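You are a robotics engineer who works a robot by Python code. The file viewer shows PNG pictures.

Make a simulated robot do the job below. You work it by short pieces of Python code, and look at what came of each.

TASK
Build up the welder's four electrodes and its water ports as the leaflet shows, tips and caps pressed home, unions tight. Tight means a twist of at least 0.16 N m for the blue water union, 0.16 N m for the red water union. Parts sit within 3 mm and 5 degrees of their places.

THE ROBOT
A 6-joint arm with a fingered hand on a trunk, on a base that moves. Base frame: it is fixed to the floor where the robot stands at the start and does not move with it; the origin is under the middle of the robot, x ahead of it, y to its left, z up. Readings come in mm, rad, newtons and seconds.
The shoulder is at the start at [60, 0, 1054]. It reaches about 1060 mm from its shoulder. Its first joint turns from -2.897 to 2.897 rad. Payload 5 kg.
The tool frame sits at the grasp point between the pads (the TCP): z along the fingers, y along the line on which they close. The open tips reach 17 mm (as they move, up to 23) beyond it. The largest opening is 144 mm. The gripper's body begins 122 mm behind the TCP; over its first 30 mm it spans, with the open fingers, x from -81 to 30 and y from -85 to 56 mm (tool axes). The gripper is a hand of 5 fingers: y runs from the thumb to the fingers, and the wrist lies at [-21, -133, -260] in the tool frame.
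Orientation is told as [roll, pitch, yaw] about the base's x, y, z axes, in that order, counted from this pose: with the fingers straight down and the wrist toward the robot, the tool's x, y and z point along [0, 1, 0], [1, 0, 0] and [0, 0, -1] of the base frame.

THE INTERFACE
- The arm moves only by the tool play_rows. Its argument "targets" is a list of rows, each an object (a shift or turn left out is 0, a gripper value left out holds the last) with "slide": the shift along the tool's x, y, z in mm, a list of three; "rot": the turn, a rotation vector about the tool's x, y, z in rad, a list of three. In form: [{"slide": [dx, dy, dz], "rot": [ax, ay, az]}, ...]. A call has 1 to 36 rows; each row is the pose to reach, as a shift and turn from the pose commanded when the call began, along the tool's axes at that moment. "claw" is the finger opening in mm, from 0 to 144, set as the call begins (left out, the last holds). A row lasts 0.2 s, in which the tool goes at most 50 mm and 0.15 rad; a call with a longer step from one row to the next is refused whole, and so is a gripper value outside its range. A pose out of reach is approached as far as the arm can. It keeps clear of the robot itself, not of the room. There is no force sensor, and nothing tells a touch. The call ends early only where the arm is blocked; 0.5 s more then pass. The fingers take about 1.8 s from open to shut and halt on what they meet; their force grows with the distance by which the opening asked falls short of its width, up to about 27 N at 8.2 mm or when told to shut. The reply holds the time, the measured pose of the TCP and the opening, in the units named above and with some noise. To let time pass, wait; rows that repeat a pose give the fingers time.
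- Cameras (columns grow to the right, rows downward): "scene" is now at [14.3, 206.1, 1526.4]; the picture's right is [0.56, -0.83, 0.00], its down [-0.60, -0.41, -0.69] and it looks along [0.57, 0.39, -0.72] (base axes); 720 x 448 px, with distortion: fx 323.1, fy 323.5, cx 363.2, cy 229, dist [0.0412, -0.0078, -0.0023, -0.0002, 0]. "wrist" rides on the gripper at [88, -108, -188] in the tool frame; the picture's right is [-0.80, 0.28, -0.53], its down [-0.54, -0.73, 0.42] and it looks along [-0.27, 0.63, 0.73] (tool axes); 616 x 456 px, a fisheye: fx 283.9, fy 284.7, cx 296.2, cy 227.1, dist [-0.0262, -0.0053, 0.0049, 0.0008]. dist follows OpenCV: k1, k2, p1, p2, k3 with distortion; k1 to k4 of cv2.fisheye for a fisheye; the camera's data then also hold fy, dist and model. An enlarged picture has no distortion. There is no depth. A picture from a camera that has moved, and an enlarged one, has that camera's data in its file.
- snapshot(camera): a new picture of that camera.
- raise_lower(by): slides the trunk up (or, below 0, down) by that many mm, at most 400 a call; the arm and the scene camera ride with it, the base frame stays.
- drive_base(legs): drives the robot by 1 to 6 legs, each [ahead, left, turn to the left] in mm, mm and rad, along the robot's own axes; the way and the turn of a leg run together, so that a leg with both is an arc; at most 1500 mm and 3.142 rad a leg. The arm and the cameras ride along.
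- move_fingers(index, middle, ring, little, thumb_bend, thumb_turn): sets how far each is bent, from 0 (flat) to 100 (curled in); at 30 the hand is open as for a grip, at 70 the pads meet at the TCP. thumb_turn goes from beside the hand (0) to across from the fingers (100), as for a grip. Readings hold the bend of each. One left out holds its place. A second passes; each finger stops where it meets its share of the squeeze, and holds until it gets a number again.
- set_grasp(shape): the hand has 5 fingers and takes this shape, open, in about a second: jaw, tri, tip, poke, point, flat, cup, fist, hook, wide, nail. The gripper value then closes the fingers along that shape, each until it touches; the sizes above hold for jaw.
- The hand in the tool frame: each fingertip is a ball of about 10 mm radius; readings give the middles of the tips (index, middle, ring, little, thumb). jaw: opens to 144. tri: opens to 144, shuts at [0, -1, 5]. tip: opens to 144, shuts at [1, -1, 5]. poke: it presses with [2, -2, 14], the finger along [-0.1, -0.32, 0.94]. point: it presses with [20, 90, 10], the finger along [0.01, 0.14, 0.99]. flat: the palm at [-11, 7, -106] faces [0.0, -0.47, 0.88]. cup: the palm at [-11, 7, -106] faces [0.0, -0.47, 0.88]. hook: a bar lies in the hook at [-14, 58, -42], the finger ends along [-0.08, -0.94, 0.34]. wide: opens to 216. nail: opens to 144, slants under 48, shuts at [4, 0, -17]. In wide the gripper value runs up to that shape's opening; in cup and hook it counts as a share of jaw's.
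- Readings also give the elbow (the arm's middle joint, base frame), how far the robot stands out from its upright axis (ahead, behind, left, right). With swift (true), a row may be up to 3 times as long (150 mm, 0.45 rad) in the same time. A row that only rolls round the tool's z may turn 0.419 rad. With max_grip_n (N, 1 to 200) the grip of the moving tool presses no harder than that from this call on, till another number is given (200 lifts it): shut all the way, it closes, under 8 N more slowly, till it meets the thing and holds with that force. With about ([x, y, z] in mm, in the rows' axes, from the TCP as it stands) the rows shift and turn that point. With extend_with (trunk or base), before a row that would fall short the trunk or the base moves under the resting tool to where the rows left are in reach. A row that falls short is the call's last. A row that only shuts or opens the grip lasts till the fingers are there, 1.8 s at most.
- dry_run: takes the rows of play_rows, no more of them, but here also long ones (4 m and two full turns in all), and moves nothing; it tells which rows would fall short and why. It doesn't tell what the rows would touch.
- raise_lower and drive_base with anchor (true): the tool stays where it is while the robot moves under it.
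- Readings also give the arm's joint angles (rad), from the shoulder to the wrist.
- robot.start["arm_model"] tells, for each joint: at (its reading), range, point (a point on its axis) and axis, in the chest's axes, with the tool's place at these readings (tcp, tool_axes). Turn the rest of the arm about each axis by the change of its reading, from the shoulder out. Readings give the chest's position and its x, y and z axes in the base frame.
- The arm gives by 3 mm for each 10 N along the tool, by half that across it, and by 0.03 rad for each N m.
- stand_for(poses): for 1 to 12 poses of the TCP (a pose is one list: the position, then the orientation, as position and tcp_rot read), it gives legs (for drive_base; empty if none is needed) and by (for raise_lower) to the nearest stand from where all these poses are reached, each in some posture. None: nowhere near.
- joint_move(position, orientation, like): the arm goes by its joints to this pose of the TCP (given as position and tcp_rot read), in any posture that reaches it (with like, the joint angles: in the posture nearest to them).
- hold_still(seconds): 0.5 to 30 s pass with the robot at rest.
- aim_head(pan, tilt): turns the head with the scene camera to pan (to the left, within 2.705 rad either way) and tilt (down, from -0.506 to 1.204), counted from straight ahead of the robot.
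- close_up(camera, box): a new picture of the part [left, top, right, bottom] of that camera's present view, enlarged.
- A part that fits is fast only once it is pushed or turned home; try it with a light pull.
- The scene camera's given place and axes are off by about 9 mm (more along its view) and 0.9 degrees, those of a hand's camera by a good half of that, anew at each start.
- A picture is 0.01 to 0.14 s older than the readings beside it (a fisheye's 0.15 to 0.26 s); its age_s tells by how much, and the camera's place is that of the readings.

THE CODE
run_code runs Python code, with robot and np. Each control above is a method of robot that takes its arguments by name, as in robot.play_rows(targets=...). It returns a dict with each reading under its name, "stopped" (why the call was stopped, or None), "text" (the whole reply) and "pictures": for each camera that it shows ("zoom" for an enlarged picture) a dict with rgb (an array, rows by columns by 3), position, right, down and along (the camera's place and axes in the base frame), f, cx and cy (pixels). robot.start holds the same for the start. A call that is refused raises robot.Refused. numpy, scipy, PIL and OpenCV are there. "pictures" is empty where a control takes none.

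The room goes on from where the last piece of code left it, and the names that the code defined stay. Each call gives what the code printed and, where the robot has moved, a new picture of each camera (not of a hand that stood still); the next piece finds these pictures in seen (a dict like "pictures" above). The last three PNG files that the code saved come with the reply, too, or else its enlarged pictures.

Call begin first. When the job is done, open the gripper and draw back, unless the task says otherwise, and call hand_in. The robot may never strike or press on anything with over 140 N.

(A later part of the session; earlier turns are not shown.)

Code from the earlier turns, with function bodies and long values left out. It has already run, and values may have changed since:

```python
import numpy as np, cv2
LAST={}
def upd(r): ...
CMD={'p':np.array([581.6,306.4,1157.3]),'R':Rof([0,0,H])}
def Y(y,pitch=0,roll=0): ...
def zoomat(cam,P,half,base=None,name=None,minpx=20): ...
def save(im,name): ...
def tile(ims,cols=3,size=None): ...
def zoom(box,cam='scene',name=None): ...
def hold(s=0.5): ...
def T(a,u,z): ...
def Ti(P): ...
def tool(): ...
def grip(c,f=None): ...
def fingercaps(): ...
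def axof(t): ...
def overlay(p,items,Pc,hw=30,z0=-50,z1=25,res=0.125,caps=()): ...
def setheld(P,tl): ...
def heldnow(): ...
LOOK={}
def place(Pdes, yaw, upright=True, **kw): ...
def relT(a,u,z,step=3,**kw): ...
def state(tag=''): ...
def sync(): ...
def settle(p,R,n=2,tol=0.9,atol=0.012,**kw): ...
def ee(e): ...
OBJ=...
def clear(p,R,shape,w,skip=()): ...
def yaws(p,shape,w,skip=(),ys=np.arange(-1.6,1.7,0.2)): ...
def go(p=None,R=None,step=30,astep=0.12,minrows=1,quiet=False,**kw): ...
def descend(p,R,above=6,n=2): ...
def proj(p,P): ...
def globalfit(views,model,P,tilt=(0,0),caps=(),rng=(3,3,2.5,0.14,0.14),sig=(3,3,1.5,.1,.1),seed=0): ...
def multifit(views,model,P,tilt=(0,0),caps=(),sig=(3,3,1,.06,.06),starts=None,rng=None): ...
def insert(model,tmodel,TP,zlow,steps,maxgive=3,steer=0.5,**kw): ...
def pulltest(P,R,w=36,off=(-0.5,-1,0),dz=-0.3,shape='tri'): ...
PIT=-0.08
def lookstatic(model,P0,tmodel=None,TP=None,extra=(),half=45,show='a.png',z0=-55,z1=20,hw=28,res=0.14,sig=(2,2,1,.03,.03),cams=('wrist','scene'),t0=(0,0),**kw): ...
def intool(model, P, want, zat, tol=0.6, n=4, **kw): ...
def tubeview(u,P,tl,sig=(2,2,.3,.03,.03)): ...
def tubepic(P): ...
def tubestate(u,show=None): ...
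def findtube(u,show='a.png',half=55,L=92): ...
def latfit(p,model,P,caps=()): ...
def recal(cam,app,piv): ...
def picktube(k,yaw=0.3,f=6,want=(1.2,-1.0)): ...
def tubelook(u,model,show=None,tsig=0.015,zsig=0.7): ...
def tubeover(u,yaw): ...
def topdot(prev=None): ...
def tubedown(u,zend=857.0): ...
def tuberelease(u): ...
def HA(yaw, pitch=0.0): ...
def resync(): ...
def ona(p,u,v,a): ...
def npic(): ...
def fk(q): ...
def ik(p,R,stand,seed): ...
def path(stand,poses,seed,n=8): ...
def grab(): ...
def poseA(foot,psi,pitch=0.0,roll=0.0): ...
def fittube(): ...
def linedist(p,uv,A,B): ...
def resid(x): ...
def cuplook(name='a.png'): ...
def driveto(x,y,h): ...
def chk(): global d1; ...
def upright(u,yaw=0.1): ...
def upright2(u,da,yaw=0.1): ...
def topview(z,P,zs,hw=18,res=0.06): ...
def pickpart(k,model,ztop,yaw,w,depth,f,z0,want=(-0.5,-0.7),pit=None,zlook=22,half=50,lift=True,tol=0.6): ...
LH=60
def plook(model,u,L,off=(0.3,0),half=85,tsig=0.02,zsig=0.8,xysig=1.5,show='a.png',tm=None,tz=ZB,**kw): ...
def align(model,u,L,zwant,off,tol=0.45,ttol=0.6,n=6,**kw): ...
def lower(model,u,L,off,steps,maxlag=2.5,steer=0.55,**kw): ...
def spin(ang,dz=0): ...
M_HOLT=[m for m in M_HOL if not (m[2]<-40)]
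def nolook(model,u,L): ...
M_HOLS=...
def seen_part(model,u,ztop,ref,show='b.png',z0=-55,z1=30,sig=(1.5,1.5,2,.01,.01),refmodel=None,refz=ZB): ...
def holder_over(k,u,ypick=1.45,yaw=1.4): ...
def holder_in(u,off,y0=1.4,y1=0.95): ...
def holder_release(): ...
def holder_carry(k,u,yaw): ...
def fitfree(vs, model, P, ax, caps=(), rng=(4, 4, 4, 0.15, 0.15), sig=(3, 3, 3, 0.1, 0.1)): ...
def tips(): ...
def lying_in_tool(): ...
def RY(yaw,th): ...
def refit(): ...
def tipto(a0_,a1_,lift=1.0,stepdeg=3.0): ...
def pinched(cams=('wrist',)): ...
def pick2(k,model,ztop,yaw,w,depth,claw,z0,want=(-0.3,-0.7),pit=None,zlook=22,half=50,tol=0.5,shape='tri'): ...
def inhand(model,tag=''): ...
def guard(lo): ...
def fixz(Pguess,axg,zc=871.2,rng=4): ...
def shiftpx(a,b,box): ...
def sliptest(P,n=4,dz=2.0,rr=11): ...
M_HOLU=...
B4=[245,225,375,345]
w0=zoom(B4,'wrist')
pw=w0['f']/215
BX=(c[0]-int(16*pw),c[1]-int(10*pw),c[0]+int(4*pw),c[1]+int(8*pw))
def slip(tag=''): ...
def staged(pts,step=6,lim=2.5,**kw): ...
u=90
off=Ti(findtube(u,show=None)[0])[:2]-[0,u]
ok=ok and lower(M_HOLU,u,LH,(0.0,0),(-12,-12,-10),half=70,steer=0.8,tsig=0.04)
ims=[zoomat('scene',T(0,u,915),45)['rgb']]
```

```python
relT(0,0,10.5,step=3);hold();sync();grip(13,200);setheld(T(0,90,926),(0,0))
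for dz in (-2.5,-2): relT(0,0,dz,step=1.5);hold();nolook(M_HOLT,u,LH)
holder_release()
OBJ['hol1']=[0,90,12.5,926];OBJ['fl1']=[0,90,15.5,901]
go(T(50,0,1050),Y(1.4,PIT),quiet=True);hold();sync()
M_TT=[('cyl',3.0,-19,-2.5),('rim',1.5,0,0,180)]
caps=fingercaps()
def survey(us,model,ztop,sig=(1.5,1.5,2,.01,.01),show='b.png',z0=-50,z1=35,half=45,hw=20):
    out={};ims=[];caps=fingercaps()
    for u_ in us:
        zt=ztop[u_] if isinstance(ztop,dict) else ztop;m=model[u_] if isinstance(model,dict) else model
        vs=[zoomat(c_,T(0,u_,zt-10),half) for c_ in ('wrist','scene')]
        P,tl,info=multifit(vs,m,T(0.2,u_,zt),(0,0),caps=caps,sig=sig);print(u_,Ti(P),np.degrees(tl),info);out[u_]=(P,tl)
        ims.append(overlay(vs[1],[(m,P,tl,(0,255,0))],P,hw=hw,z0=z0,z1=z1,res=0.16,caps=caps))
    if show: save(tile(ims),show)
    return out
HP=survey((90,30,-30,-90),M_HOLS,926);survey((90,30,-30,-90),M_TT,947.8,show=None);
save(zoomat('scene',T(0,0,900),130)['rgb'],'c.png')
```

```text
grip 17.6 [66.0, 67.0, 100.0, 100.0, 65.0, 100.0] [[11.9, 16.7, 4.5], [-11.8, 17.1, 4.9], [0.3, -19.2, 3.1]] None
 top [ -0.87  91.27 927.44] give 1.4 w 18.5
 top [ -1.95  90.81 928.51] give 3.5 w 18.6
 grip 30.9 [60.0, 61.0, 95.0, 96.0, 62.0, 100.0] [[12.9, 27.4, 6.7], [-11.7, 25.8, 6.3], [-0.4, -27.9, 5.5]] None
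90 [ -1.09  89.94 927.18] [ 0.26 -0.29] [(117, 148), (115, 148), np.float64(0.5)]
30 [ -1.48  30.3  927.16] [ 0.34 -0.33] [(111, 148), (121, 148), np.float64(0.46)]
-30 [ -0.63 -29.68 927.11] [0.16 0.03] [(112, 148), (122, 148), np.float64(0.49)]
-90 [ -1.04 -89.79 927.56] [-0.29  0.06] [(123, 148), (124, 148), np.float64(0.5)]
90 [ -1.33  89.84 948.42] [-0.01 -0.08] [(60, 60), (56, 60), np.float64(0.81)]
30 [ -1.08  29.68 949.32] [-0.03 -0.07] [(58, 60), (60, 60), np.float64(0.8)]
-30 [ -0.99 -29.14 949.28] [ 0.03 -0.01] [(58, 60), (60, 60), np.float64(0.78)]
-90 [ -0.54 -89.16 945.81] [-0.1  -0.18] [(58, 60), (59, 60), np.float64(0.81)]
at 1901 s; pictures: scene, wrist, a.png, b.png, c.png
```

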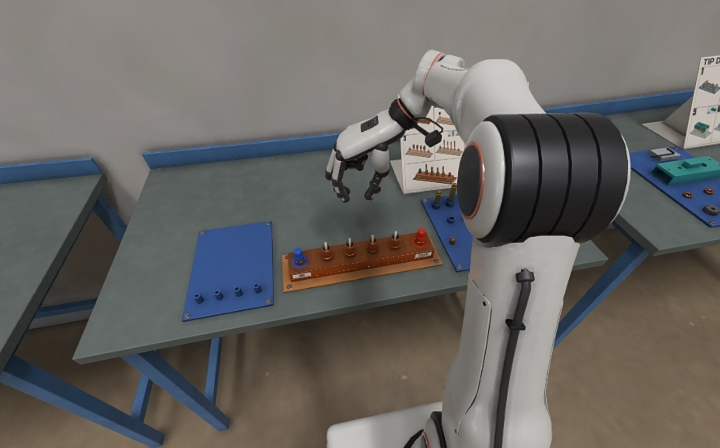

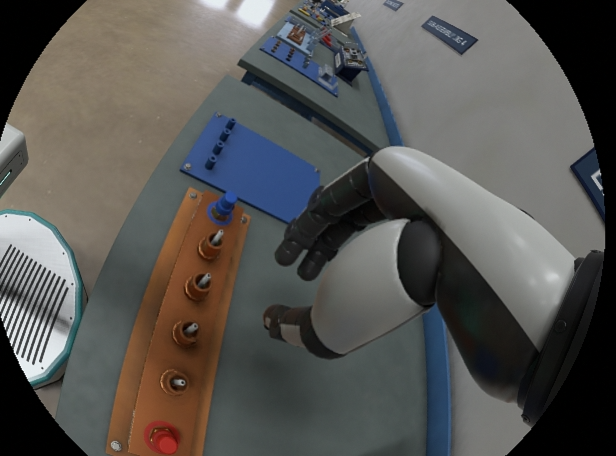

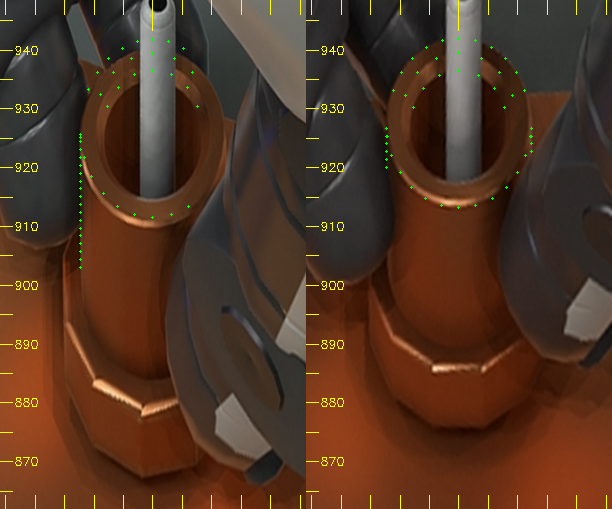

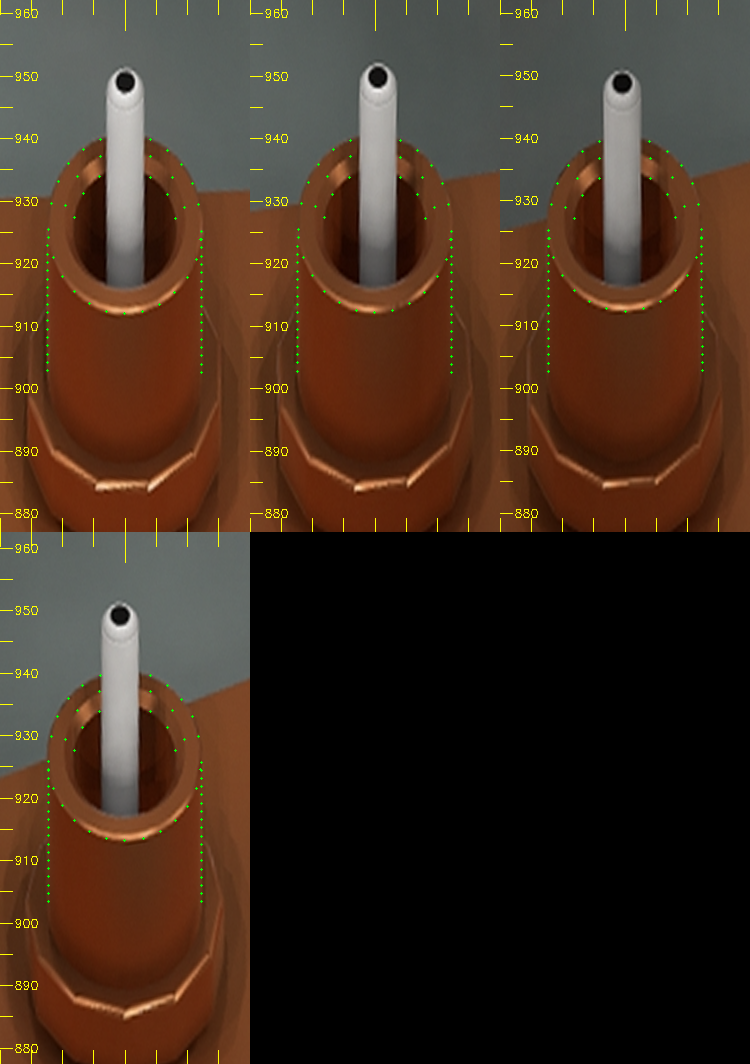

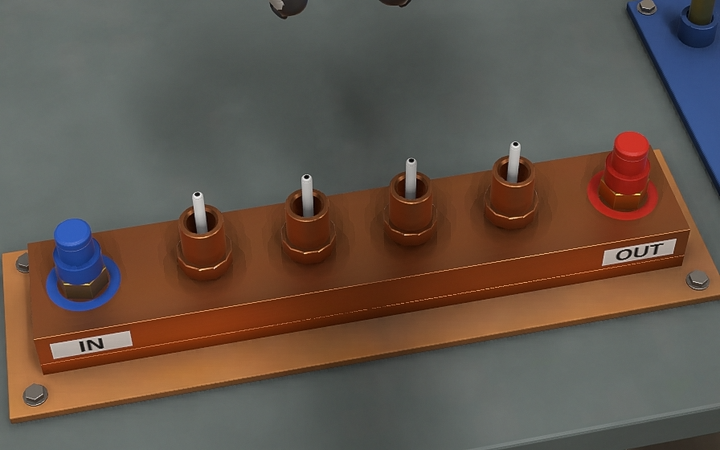

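```python
go(T(100,-270,1020),Y(0.6,PIT),quiet=True,claw=36);go(T(130,-290,990),Y(0.3,PIT),quiet=True);hold();sync()
z=zoomat('wrist',T(157,-315,905),70);save(z['rgb'],'a.png');save(zoomat('scene',T(157,-335,905),90)['rgb'],'b.png')
for k,dep in (('s1',22),('s4',22),('s2',28),('s3',28)):
    for sh in ('tri','tip'):
        print(k,sh,end=' ');yaws(T(*OBJ[k][:2],OBJ[k][3]-dep),sh,30,skip=(k,),ys=np.arange(-0.6,1.3,0.2))
```

```text
s1 tri -0.6:-3s2 -0.4:-3s2 -0.2:-3s2 0.0:-3s2 0.2:-2s2 0.4:2s2 0.6:8s2 0.8:9s2 1.0:1s2 1.2:-7s2
s1 tip -0.6:-3s2 -0.4:-3s2 -0.2:-3s2 0.0:-3s2 0.2:-2s2 0.4:2s2 0.6:8s2 0.8:9s2 1.0:1s2 1.2:-7s2
s4 tri -0.6:17s3 -0.4:23s3 -0.2:28s3 0.0:22s3 0.2:17s3 0.4:11s3 0.6:6s3 0.8:-1s3 1.0:-8s3 1.2:-12s3
s4 tip -0.6:17s3 -0.4:23s3 -0.2:28s3 0.0:31s3 0.2:27s3 0.4:22s3 0.6:17s3 0.8:10s3 1.0:2s3 1.2:-6s3
s2 tri -0.6:6s3 -0.4:11s3 -0.2:11s3 0.0:11s3 0.2:11s3 0.4:11s1 0.6:6s1 0.8:-1s1 1.0:-9s1 1.2:-12s1
s2 tip -0.6:8s3 -0.4:11s3 -0.2:11s3 0.0:11s3 0.2:11s3 0.4:13s3 0.6:17s1 0.8:10s3 1.0:2s3 1.2:-6s3
s3 tri -0.6:6s4 -0.4:12s4 -0.2:17s4 0.0:23s2 0.2:17s2 0.4:12s2 0.6:6s2 0.8:-0s2 1.0:-8s2 1.2:-12s2
s3 tip -0.6:17s2 -0.4:23s2 -0.2:28s4 0.0:28s4 0.2:27s2 0.4:22s2 0.6:17s2 0.8:10s2 1.0:3s2 1.2:-5s2
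at 1905 s; pictures: scene, wrist, a.png, b.png
```

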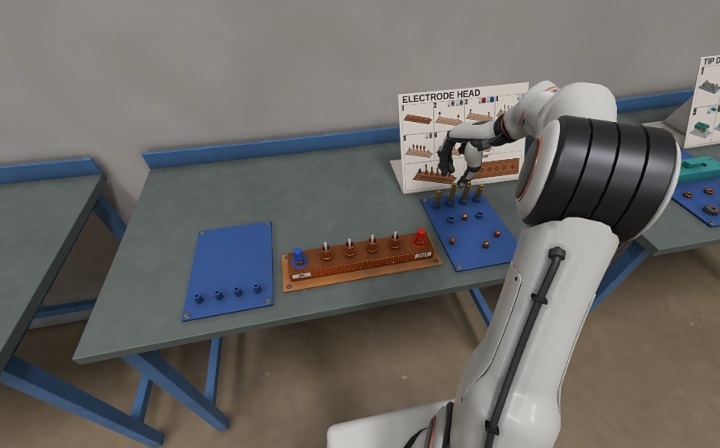

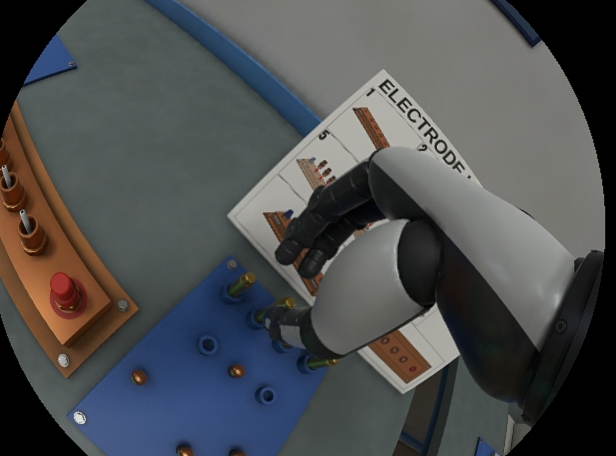

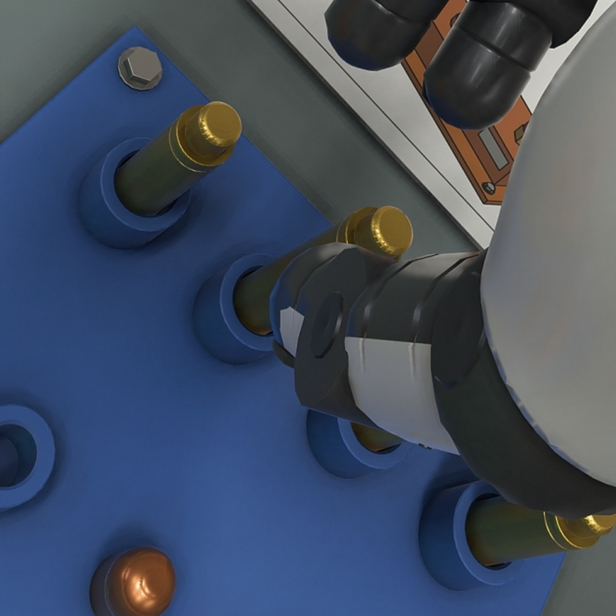

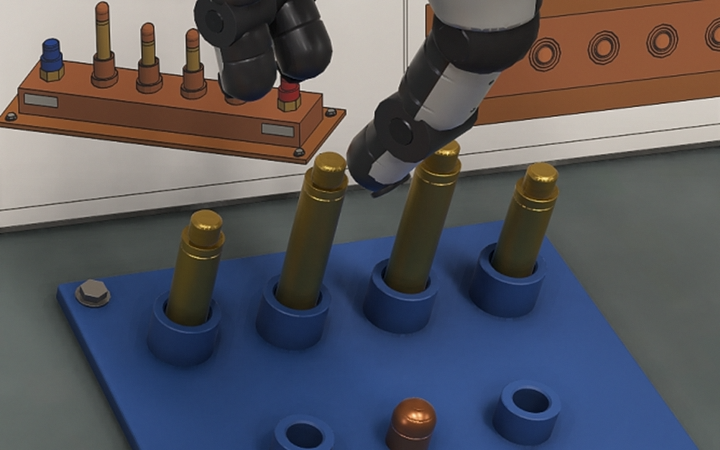

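```python
go(T(150,-400,1000),Y(0.0,PIT),quiet=True,claw=32);hold();sync()
settle(T(156.5,-405.2,950),Y(0.0,PIT),n=0,step=15)
def m_shank(L): return [('cyl',8,-(L-24),-16),('cyl',5.7,-7.5,-2.0),('rim',5.6,-1.0,100,180),('rim',7.9,-8.8,0,75),('rim',8,-14,0,70)]
vs=[zoomat(c_,T(156.5,-405.2,895),42) for c_ in ('wrist','scene')]
r=globalfit(vs,[('cyl',8,-38,-16),('cyl',5.7,-7.5,-2.0)],T(156.5,-405.2,921),(0,0),fingercaps(),rng=(4,4,.01,.03,.03),sig=(3,3,1,.01,.01));print(Ti(r[0]),np.degrees(r[1]),r[2:])
save(tile([overlay(z,[(m_shank(63),r[0],r[1],(0,255,0))],r[0],hw=20,z0=-75,z1=15,res=0.1,caps=fingercaps()) for z in vs]),'a.png')
```

```text
settled 0 [ 157.49 -403.87  949.95] err [-0.69 -1.5   0.05] [-0.23 -3.1   5.93] w 30.4
[ 157.73 -405.71  921.  ] [0.21 0.17] (np.float64(46.95601379375679), 102)
at 1908 s; pictures: scene, wrist, a.png
```

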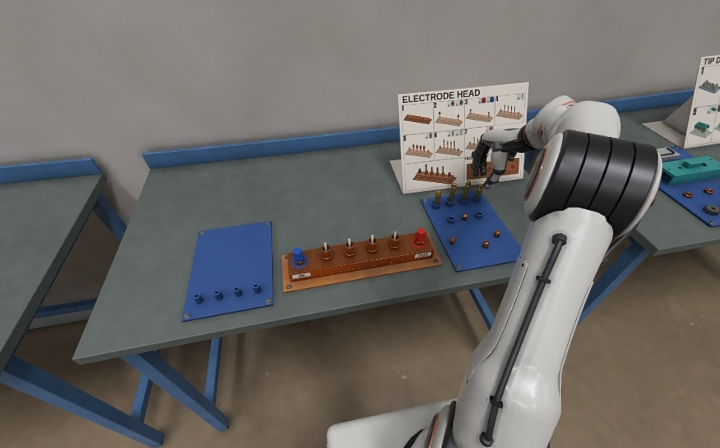

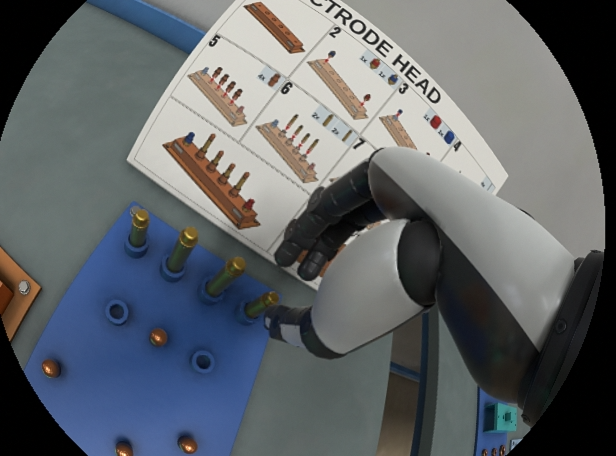

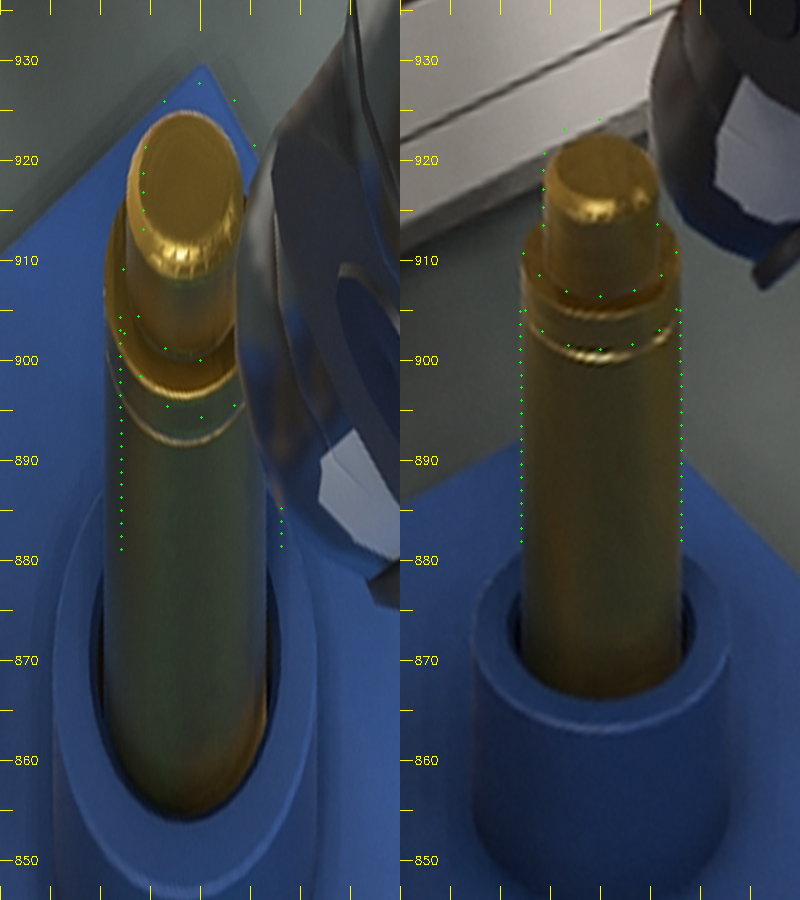

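```python
def m_shank(L,low=22,bottom=False):
    m=[('cyl',8,-(L-low),-15),('cyl',5.65,-8,-1.7),('rim',5.25,-0.3,100,180),('rim',7.85,-9.2,0,75),('rim',8,-13.3,0,70)]
    return m+([('rim',7.95,-(L-1.3),0,70)] if bottom else [])
for k in ('s1','s4'): OBJ[k][3]=920
for k in ('s2','s3'): OBJ[k][3]=940
def pick3(k,model,ztop,yaw,w,depth,z0,want=(-0.3,1.0),pit=None,zlook=25,half=45,tol=0.5,shape='tri'):
    pit=PIT if pit is None else pit
    a,u=OBJ[k][:2];R=Y(yaw,pit)
    print('clear',clear(T(a,u,ztop-depth),R,shape,w,skip=(k,)))
    go(T(a,u,max(CMD['p'][2],ztop+zlook)),R,quiet=True,claw=w,max_grip_n=200);hold();sync()
    settle(T(a,u,ztop+zlook),R,n=0,step=20)
    P,tl=lookstatic(model,T(a,u,ztop),sig=(2,2,0.1,.003,.003),show=None,z0=z0,z1=15,half=half,cams=('wrist',))
    descend(P-[0,0,depth+5]-R@[want[0],want[1],5],R,above=5,n=1)
    P,tl=intool(model,P,np.array(want),-(depth+5),tol=tol,n=5,sig=(1.5,1.5,0.1,.003,.003),z0=z0,z1=15,half=half)
    setheld(P,(0,0));z=LOOK['vs'][0]
    save(overlay(z,[(model,P,tl,(0,255,0))],P,hw=22,z0=z0,z1=15,res=0.14,caps=fingercaps()),'a.png')
    return P
P=pick3('s4',m_shank(63),920,0.0,30,22,-62)
a1=zoom(B4,'wrist')['rgb'];save(tile([a1,zoomat('scene',P-[0,0,25],45)['rgb']],2,450),'c.png')
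```

```text
clear (22.5, 's3')
 settled 0 [ 154.86 -404.15  945.21] err [ 1.82 -0.69 -0.21] [-0.53 -2.87  6.04] w 28.1
 
 part [ 157.08 -404.25  920.  ] tilt [0.04 0.05] [(101, 150), np.float64(0.65)]
 settled 1 [ 154.81 -404.36  902.97] err [ 0.77  0.58 -0.06] [ 0.4  -2.17  5.69] w 28.1
 cmd [ 155.86 -403.86  897.87] tool [ 156.92 -404.78  897.78] rot err [ 0.54  4.41 -8.72] w 28.1 [[13.1, 24.1, 5.7], [-11.6, 24.9, 6.8], [0.9, -26.4, 5.3]]
 
 part [ 158.35 -405.2   920.01] tilt [0.05 0.06] [(142, 150), np.float64(0.59)]
   in tool [-0.44  1.04  4.87]
at 1915 s; pictures: scene, wrist, a.png, c.png
```

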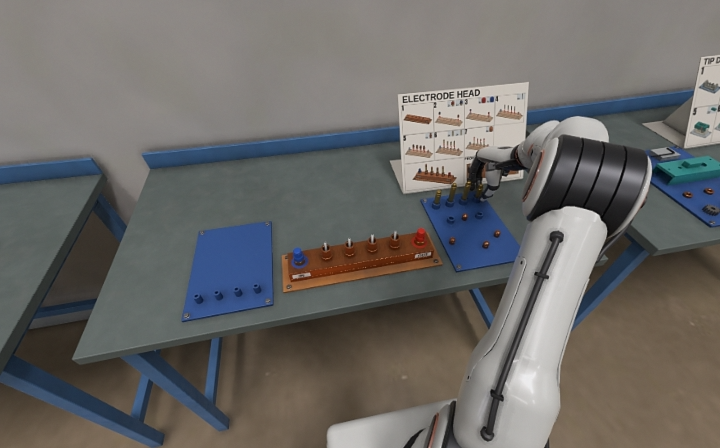

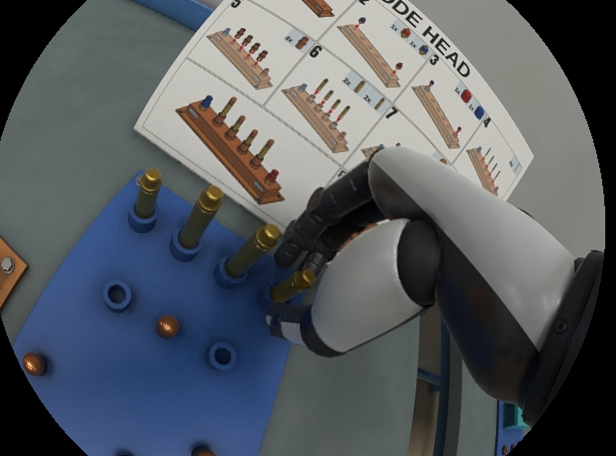

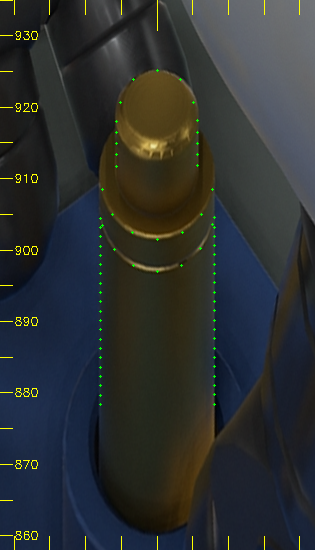

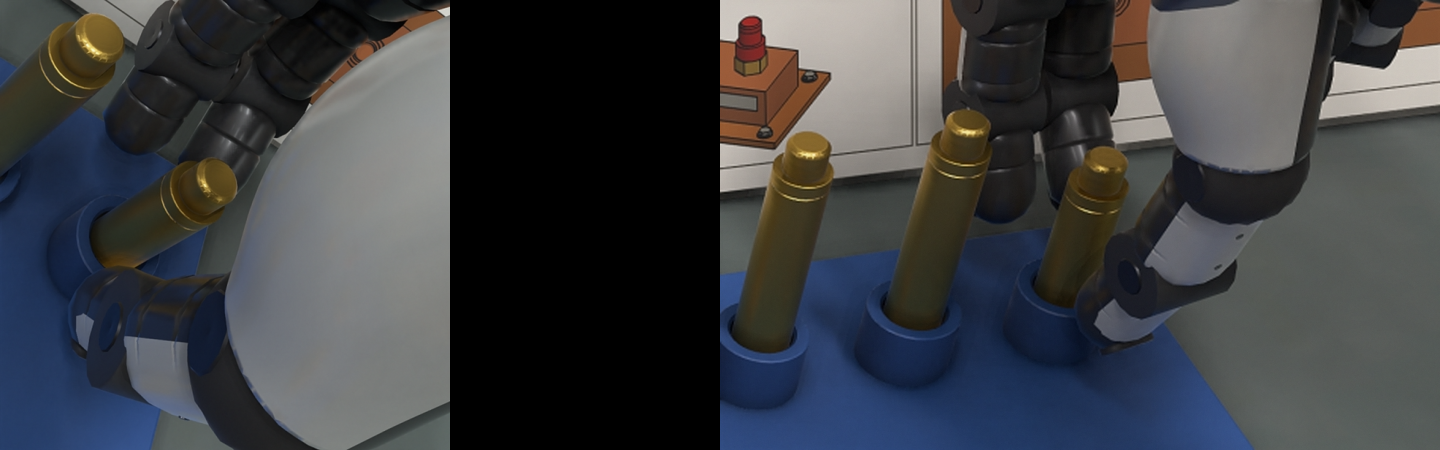

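```python
def mark(P=None,rr=9):
    global w0,BX,pw
    w0=zoom(B4,'wrist');P=heldnow()[0]-[0,0,5] if P is None else P;c=proj(w0,P)[0].astype(int);pw=w0['f']/np.linalg.norm(P-w0['position']);h=int(rr*pw);BX=(c[0]-h,c[1]-h,c[0]+h,c[1]+h)
grip(3,200);hold(0.7);mark();ims=[w0['rgb']]
relT(0,0,3,step=1.5);hold();slip('slow')
for i in range(3):
    relT(0,0,9,step=9);hold();slip('fast up');relT(0,0,-9,step=9);hold();s_,q,w=slip('fast down')
ims.append(w['rgb']);save(tile(ims,2,450),'a.png');inhand(m_shank(63))
```

```text
grip 7.6 [69.0, 69.0, 100.0, 100.0, 68.0, 100.0] [[13.1, 12.1, 5.2], [-13.1, 13.5, 4.8], [0.7, -13.7, 4.6]] None
  slow z 900.4 in hand [ 0.   -0.18] 0.98 7.0 [[13.6, 12.0, 4.6], [-11.4, 13.9, 4.7], [-0.1, -13.2, 3.5]]
  fast up z 909.6 in hand [-0.18  0.71] 0.87 6.9 [[12.1, 11.4, 4.9], [-13.0, 14.1, 5.4], [-0.1, -13.2, 3.5]]
  fast down z 900.5 in hand [-0.18  0.71] 0.94 5.8 [[12.1, 11.4, 4.9], [-12.3, 13.8, 5.9], [0.5, -14.2, 3.5]]
  fast up z 909.3 in hand [-0.36  1.24] 0.83 6.4 [[12.5, 11.9, 5.5], [-12.3, 13.8, 5.9], [0.3, -12.8, 4.1]]
  fast down z 900.7 in hand [0.36 1.42] 0.89 7.6 [[11.7, 11.0, 5.2], [-12.3, 13.8, 5.9], [0.3, -12.8, 4.1]]
  fast up z 909.7 in hand [0.36 1.24] 0.84 7.3 [[12.7, 10.6, 4.5], [-12.8, 14.0, 4.6], [0.3, -12.8, 4.1]]
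  fast down z 900.4 in hand [0.89 0.89] 0.9 7.3 [[12.2, 10.6, 4.9], [-12.8, 14.0, 4.6], [0.3, -12.8, 4.1]]
   top in tool [ -0.81   6.14 -21.82] axis [2.74 0.66] 0.2 w 7.3 [[12.2, 10.6, 4.9], [-12.8, 14.0, 4.6], [0.3, -12.8, 4.1]]
at 1926 s; pictures: scene, wrist, a.png
```

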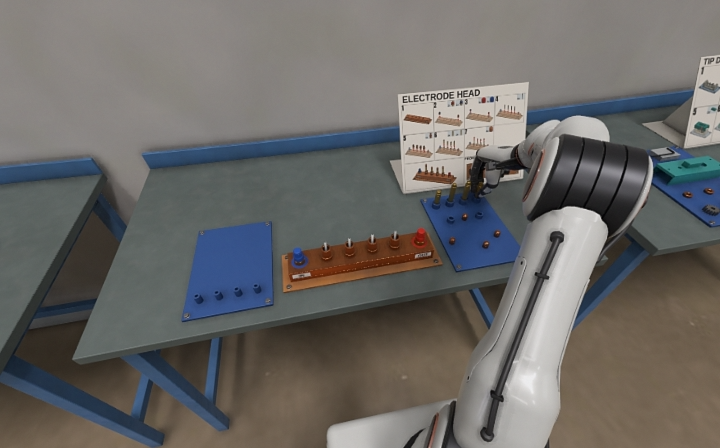

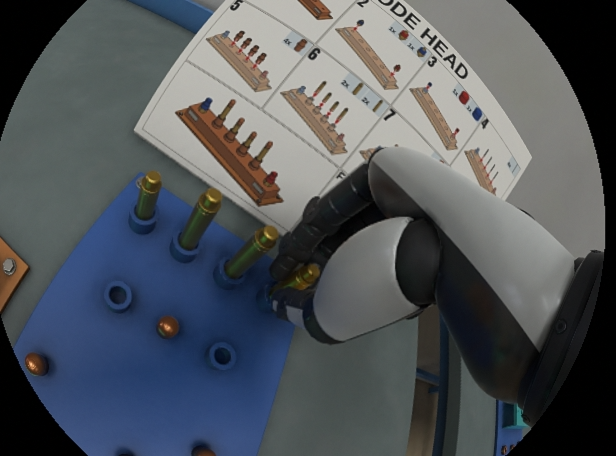

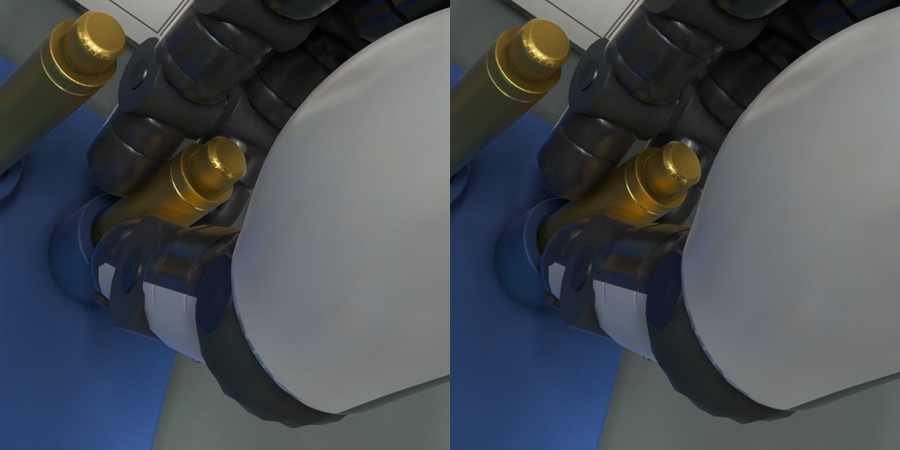

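```python
relT(0,0,-2.5,step=1.5);hold();grip(14);grip(28);relT(0,0,45,step=8)
go(T(90,-400,1000),None,quiet=True);upd(robot.set_grasp(shape='tip'));go(claw=30,quiet=True,minrows=3)
P=pick3('s4',m_shank(63),920,0.0,30,22,-62,want=(0.9,-0.7),shape='tip',tol=0.4)
grip(9,200);hold(0.7);mark();ims=[w0['rgb']]
relT(0,0,3,step=1.5);hold();slip('slow')
for i in range(3):
    relT(0,0,9,step=9);hold();slip('fast up');relT(0,0,-9,step=9);hold();s_,q,w=slip('fast down')
ims.append(w['rgb']);save(tile(ims,2,450),'b.png');inhand(m_shank(63))
```

```text
grip 11.8 [67.0, 67.0, 100.0, 100.0, 67.0, 100.0] [[12.7, 15.1, 5.5], [-12.2, 16.7, 5.1], [-1.1, -17.7, 5.0]] None
 grip 27.5 [63.0, 62.0, 95.0, 96.0, 63.0, 100.0] [[13.0, 22.9, 5.2], [-12.3, 24.4, 6.0], [-0.4, -25.0, 4.0]] None
clear (31.6, 's3')
 settled 0 [ 153.9  -407.79  946.23] err [ 2.01  3.07 -1.23] [-2.97  0.04  4.55] w 26.9
 
 part [ 156.97 -404.23  920.01] tilt [-0.01  0.  ] [(134, 150), np.float64(0.63)]
 settled 1 [ 157.22 -404.87  904.09] err [ 0.1  -0.25 -1.04] [-1.68  0.24  4.36] w 26.9
 cmd [ 157.28 -405.19  897.53] tool [ 157.59 -405.24  896.09] rot err [ 3.15  0.55 -6.84] w 26.9 [[0.1, 24.6, 5.4], [-12.3, -4.9, -66.9], [0.9, -25.9, 3.9]]
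 
 part [ 157.29 -403.93  920.  ] tilt [0.04 0.09] [(144, 150), np.float64(0.62)]
   in tool [ 1.26 -0.57  3.06]
 grip 12.7 [68.0, 99.0, 100.0, 100.0, 66.0, 100.0] [[1.8, 14.7, 5.4], [-12.5, -5.5, -79.0], [-1.0, -16.3, 3.4]] None
  slow z 900.4 in hand [0.   0.53] 0.97 12.2 [[1.1, 13.9, 4.7], [-12.0, -3.8, -82.8], [0.1, -17.2, 3.7]]
  fast up z 908.0 in hand [-0.18  0.53] 0.93 13.3 [[0.8, 13.3, 5.2], [-12.0, -3.8, -82.8], [0.3, -16.9, 3.8]]
  fast down z 899.1 in hand [0.   0.35] 0.97 11.1 [[1.5, 15.1, 6.0], [-12.0, -3.8, -82.8], [0.3, -16.9, 3.8]]
  fast up z 907.3 in hand [-0.18  0.18] 0.95 12.0 [[1.6, 14.8, 6.0], [-12.0, -3.8, -82.8], [0.3, -16.9, 3.8]]
  fast down z 898.7 in hand [-0.18  0.35] 0.97 11.2 [[1.8, 15.1, 5.8], [-12.0, -3.8, -82.8], [0.3, -16.9, 3.8]]
  fast up z 908.7 in hand [-1.05  0.53] 0.93 11.2 [[0.6, 14.7, 6.8], [-12.0, -3.8, -82.8], [1.1, -17.7, 3.8]]
  fast down z 899.4 in hand [-0.7  0.7] 0.95 12.1 [[0.6, 14.7, 6.8], [-12.0, -3.8, -82.8], [-0.2, -16.3, 3.8]]
   top in tool [  2.56   1.92 -23.82] axis [1.96 5.08] 0.58 w 12.1 [[0.6, 14.7, 6.8], [-12.0, -3.8, -82.8], [-0.2, -16.3, 3.8]]
at 1955 s; pictures: scene, wrist, a.png, b.png
```

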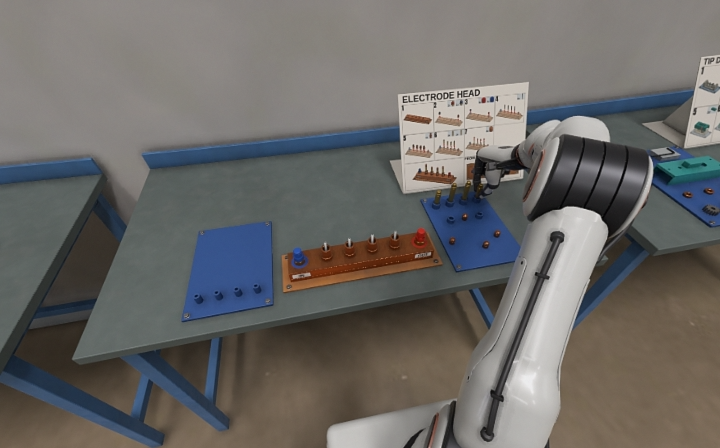

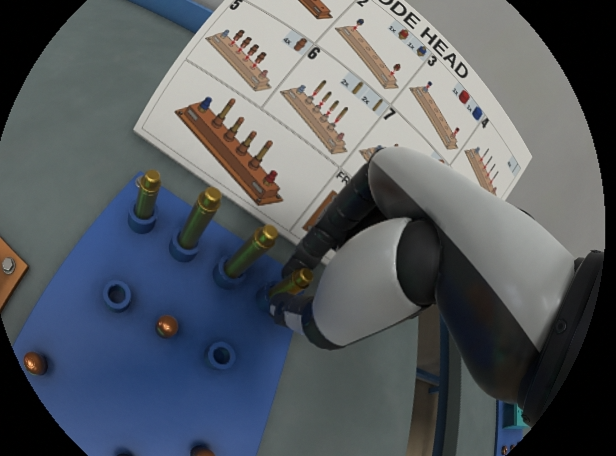

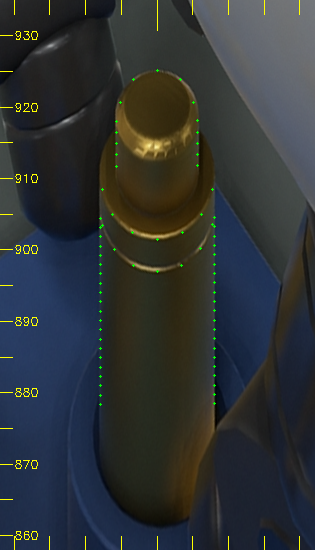

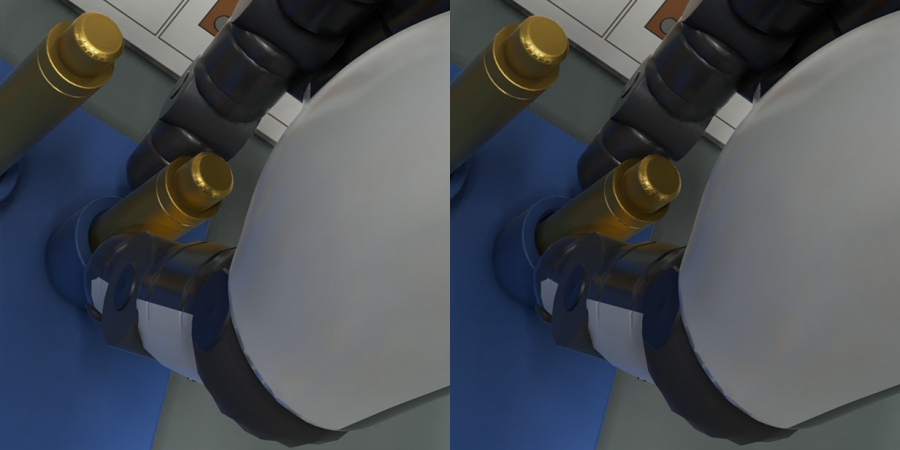

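```python
r=inhand(m_shank(63));setheld(r[0],r[1]);mark()
p0=CMD['p'].copy();Z=lambda z:p0*[1,1,0]+[0,0,z]
staged([(Z(908),None),(Z(917),None)],step=3)
mark();staged([(Z(928),None)],step=3)
OBJ.pop('s4');mark()
staged([(T(120,-405,928),None),(T(80,-390,930),None),(T(80,-300,930),None)],step=7,lim=1.5)
save(tile([w0['rgb'],zoom(B4,'wrist')['rgb']],2,450),'a.png')
```

```text
top in tool [  2.58   1.92 -23.82] axis [1.98 5.09] 0.58 w 12.1 [[0.6, 14.7, 6.8], [-12.0, -3.8, -82.8], [-0.2, -16.3, 3.8]]
  [ 157. -405.  908.] z 906.7 in hand [-0.18 -0.7 ] 0.94 10.4 [[1.3, 14.8, 5.9], [-12.0, -3.8, -82.8], [0.0, -18.3, 3.9]]
  [ 157. -405.  917.] z 915.0 in hand [-0.88  0.35] 0.96 8.3 [[1.2, 15.1, 7.0], [-12.3, -3.2, -80.8], [-0.2, -18.0, 5.6]]
  [ 157. -405.  928.] z 925.9 in hand [-0.35 -0.53] 0.77 10.6 [[1.5, 14.9, 6.5], [-11.6, -3.6, -81.1], [0.1, -17.1, 3.5]]
  [ 120. -405.  928.] z 927.1 in hand [-0.53  0.53] 0.86 10.3 [[0.8, 13.9, 6.3], [-12.0, -5.1, -74.3], [0.0, -17.4, 5.8]]
  [  80. -390.  930.] z 928.1 in hand [-0.7   0.35] 0.82 9.6 [[0.8, 14.9, 6.0], [-11.5, -5.2, -75.2], [1.3, -17.1, 5.2]]
  [  80. -300.  930.] z 929.2 in hand [ 4.03 13.67] 0.57 8.8 [[0.7, 15.1, 6.7], [-11.5, -4.9, -76.1], [-0.4, -17.7, 4.0]]
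Traceback (most recent call last):
  File "code197", line 6, in <module>
    staged([(T(120,-405,928),None),(T(80,-390,930),None),(T(80,-300,930),None)],step=7,lim=1.5)
    ~~~~~~^^^^^^^^^^^^^^^^^^^^^^^^^^^^^^^^^^^^^^^^^^^^^^^^^^^^^^^^^^^^^^^^^^^^^^^^^^^^^^^^^^^^^
  File "code187", line 4, in staged
    if s_>lim or q<0.6: save(w['rgb'],'b.png');raise RuntimeError('slip')
                                               ^^^^^^^^^^^^^^^^^^^^^^^^^^
RuntimeError: slip
at 1968 s; pictures: scene, wrist, b.png
```

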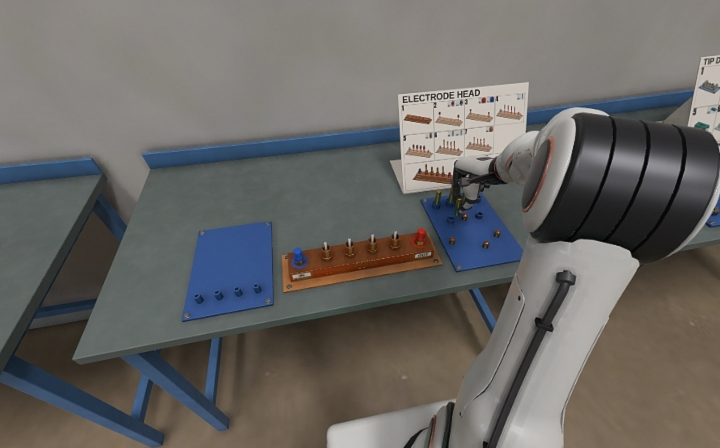

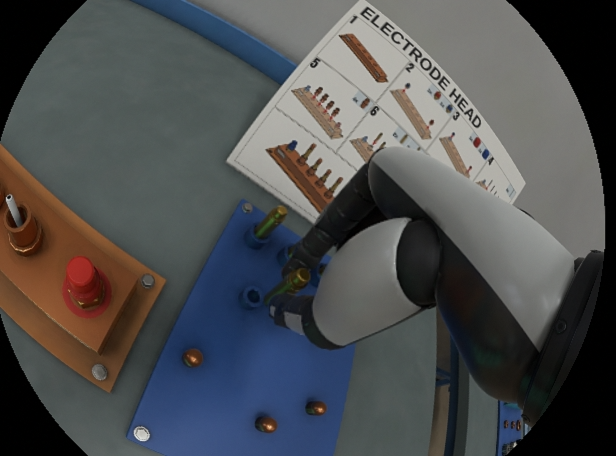

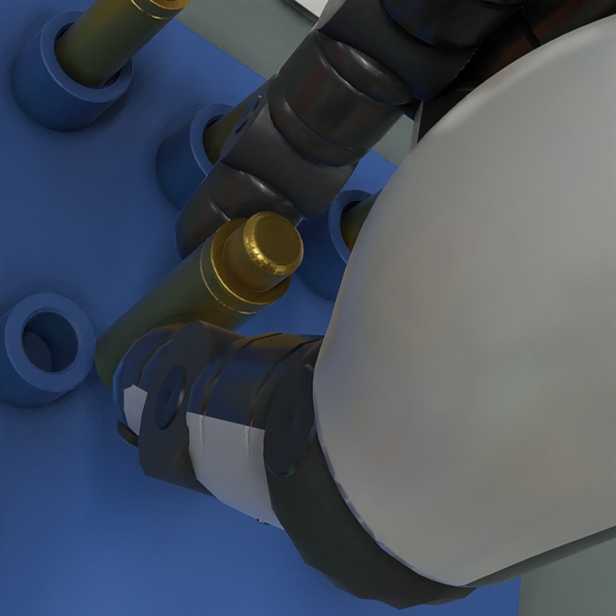

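```python
print(LAST['fingertips'],LAST['bend']);r=inhand(m_shank(63));setheld(r[0],r[1])
grip(0,10);hold(1.0);print(LAST['fingertips'],LAST['bend'])
MS=m_shank(63)
def inh(model,tag='',upd_=True):
    P0,t0=heldnow();z=zoomat('wrist',P0-[0,0,20],45);tp_,tR=tool()
    r=globalfit([z],model,P0,t0,fingercaps(),rng=(3,3,3,.08,.08),sig=(1.5,1.5,1.0,.04,.04))
    q=tR.T@(r[0]-tp_);ax=tR.T@axof(r[1]);g=q+ax*(5-q[2])/ax[2];sc=r[2]/r[3]
    print(' ',tag,'top',q,'at pinch',g[:2],'axis',np.degrees(ax[:2]),round(sc,2),'w',LAST['width'],tips())
    if upd_ and sc>0.35: setheld(r[0],r[1])
    return q,g,sc,z,r
q,g,sc,z,r=inh(MS);save(overlay(z,[(MS,r[0],r[1],(0,255,0))],r[0],hw=22,z0=-75,z1=15,res=0.14,caps=fingercaps()),'a.png')
```

```text
[[0.7, 15.1, 6.7], [-11.5, -4.9, -76.1], [-35.6, -8.0, -88.3], [-52.4, -9.4, -94.9], [-0.4, -17.7, 4.0]] [66.0, 98.0, 99.0, 100.0, 67.0, 100.0]
   top in tool [  5.17   0.34 -23.93] axis [6.29 3.31] 0.57 w 8.8 [[0.7, 15.1, 6.7], [-11.5, -4.9, -76.1], [-0.4, -17.7, 4.0]]
 grip 8.7 [67.0, 100.0, 100.0, 100.0, 67.0, 100.0] [[0.9, 13.3, 6.3], [-12.1, -2.9, -83.2], [0.1, -16.6, 4.2]] None
[[0.9, 13.3, 6.3], [-12.1, -2.9, -83.2], [-36.1, -7.5, -93.4], [-52.6, -7.5, -100.2], [0.1, -16.6, 4.2]] [67.0, 100.0, 100.0, 100.0, 67.0, 100.0]
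   top [  5.02  -0.21 -23.52] at pinch [ 1.89 -1.85] axis [6.24 3.27] 0.59 w 8.7 [[0.9, 13.3, 6.3], [-12.1, -2.9, -83.2], [0.1, -16.6, 4.2]]
at 1971 s; pictures: scene, wrist, a.png
```

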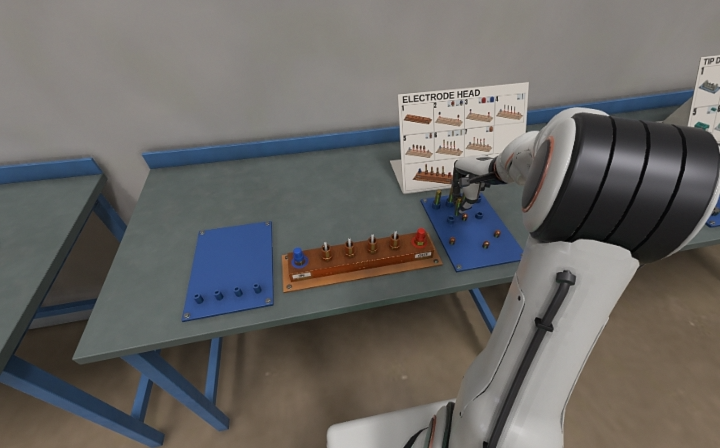

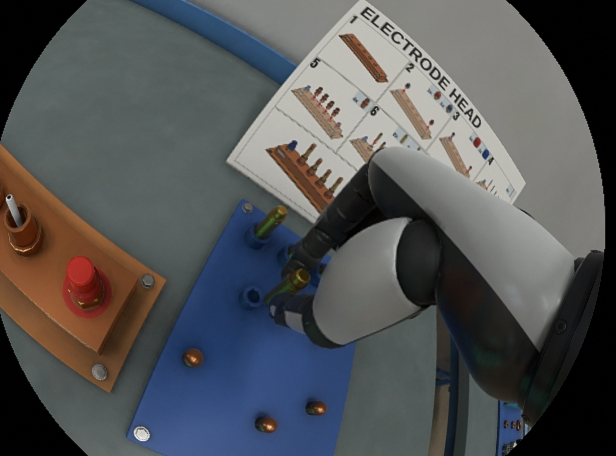

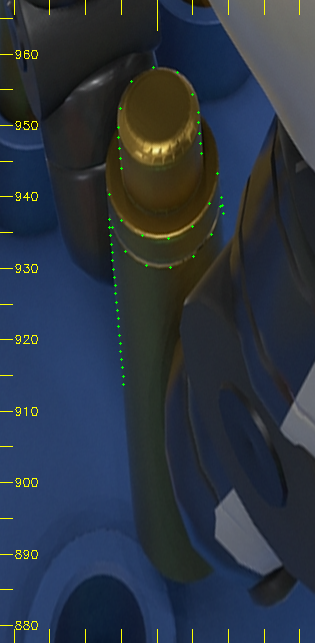

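```python
def staged2(model,pts,step=6,glim=3.5,astep=0.05):
    for p,R in pts:
        go(p,R,step=step,astep=astep,quiet=True);hold();q,g,sc,z,r=inh(model,str(np.round(Ti(p))))
        if sc<0.35 or abs(g[0]-0.5)>glim: save(overlay(z,[(model,r[0],r[1],(0,255,0))],r[0],hw=22,z0=-75,z1=15,res=0.14),'b.png');raise RuntimeError('slip')
def upR(yaw): return place(np.zeros(3),yaw)[1]
staged2(MS,[(T(80,-240,930),upR(0.1)),(T(85,-160,930),upR(0.3)),(T(90,-80,930),upR(0.6))],step=7)
```

```text
[  80. -240.  930.] top [  5.11   0.39 -23.53] at pinch [ 1.87 -1.22] axis [6.45 3.2 ] 0.64 w 7.2 [[0.7, 15.1, 5.9], [-12.1, -2.9, -83.2], [0.1, -16.6, 4.2]]
  [  85. -160.  930.] top [  5.2    0.87 -23.26] at pinch [ 1.64 -0.33] axis [7.16 2.4 ] 0.59 w 7.2 [[0.7, 15.1, 5.9], [-12.1, -2.9, -83.2], [0.1, -16.6, 4.2]]
  [ 90. -80. 930.] top [  5.11   1.03 -22.74] at pinch [1.22 0.46] axis [7.94 1.18] 0.58 w 7.2 [[0.7, 15.1, 5.9], [-12.1, -2.9, -83.2], [0.1, -16.6, 4.2]]
at 1980 s; pictures: scene, wrist, 6938_zoom.png, 6946_zoom.png, 6954_zoom.png
```

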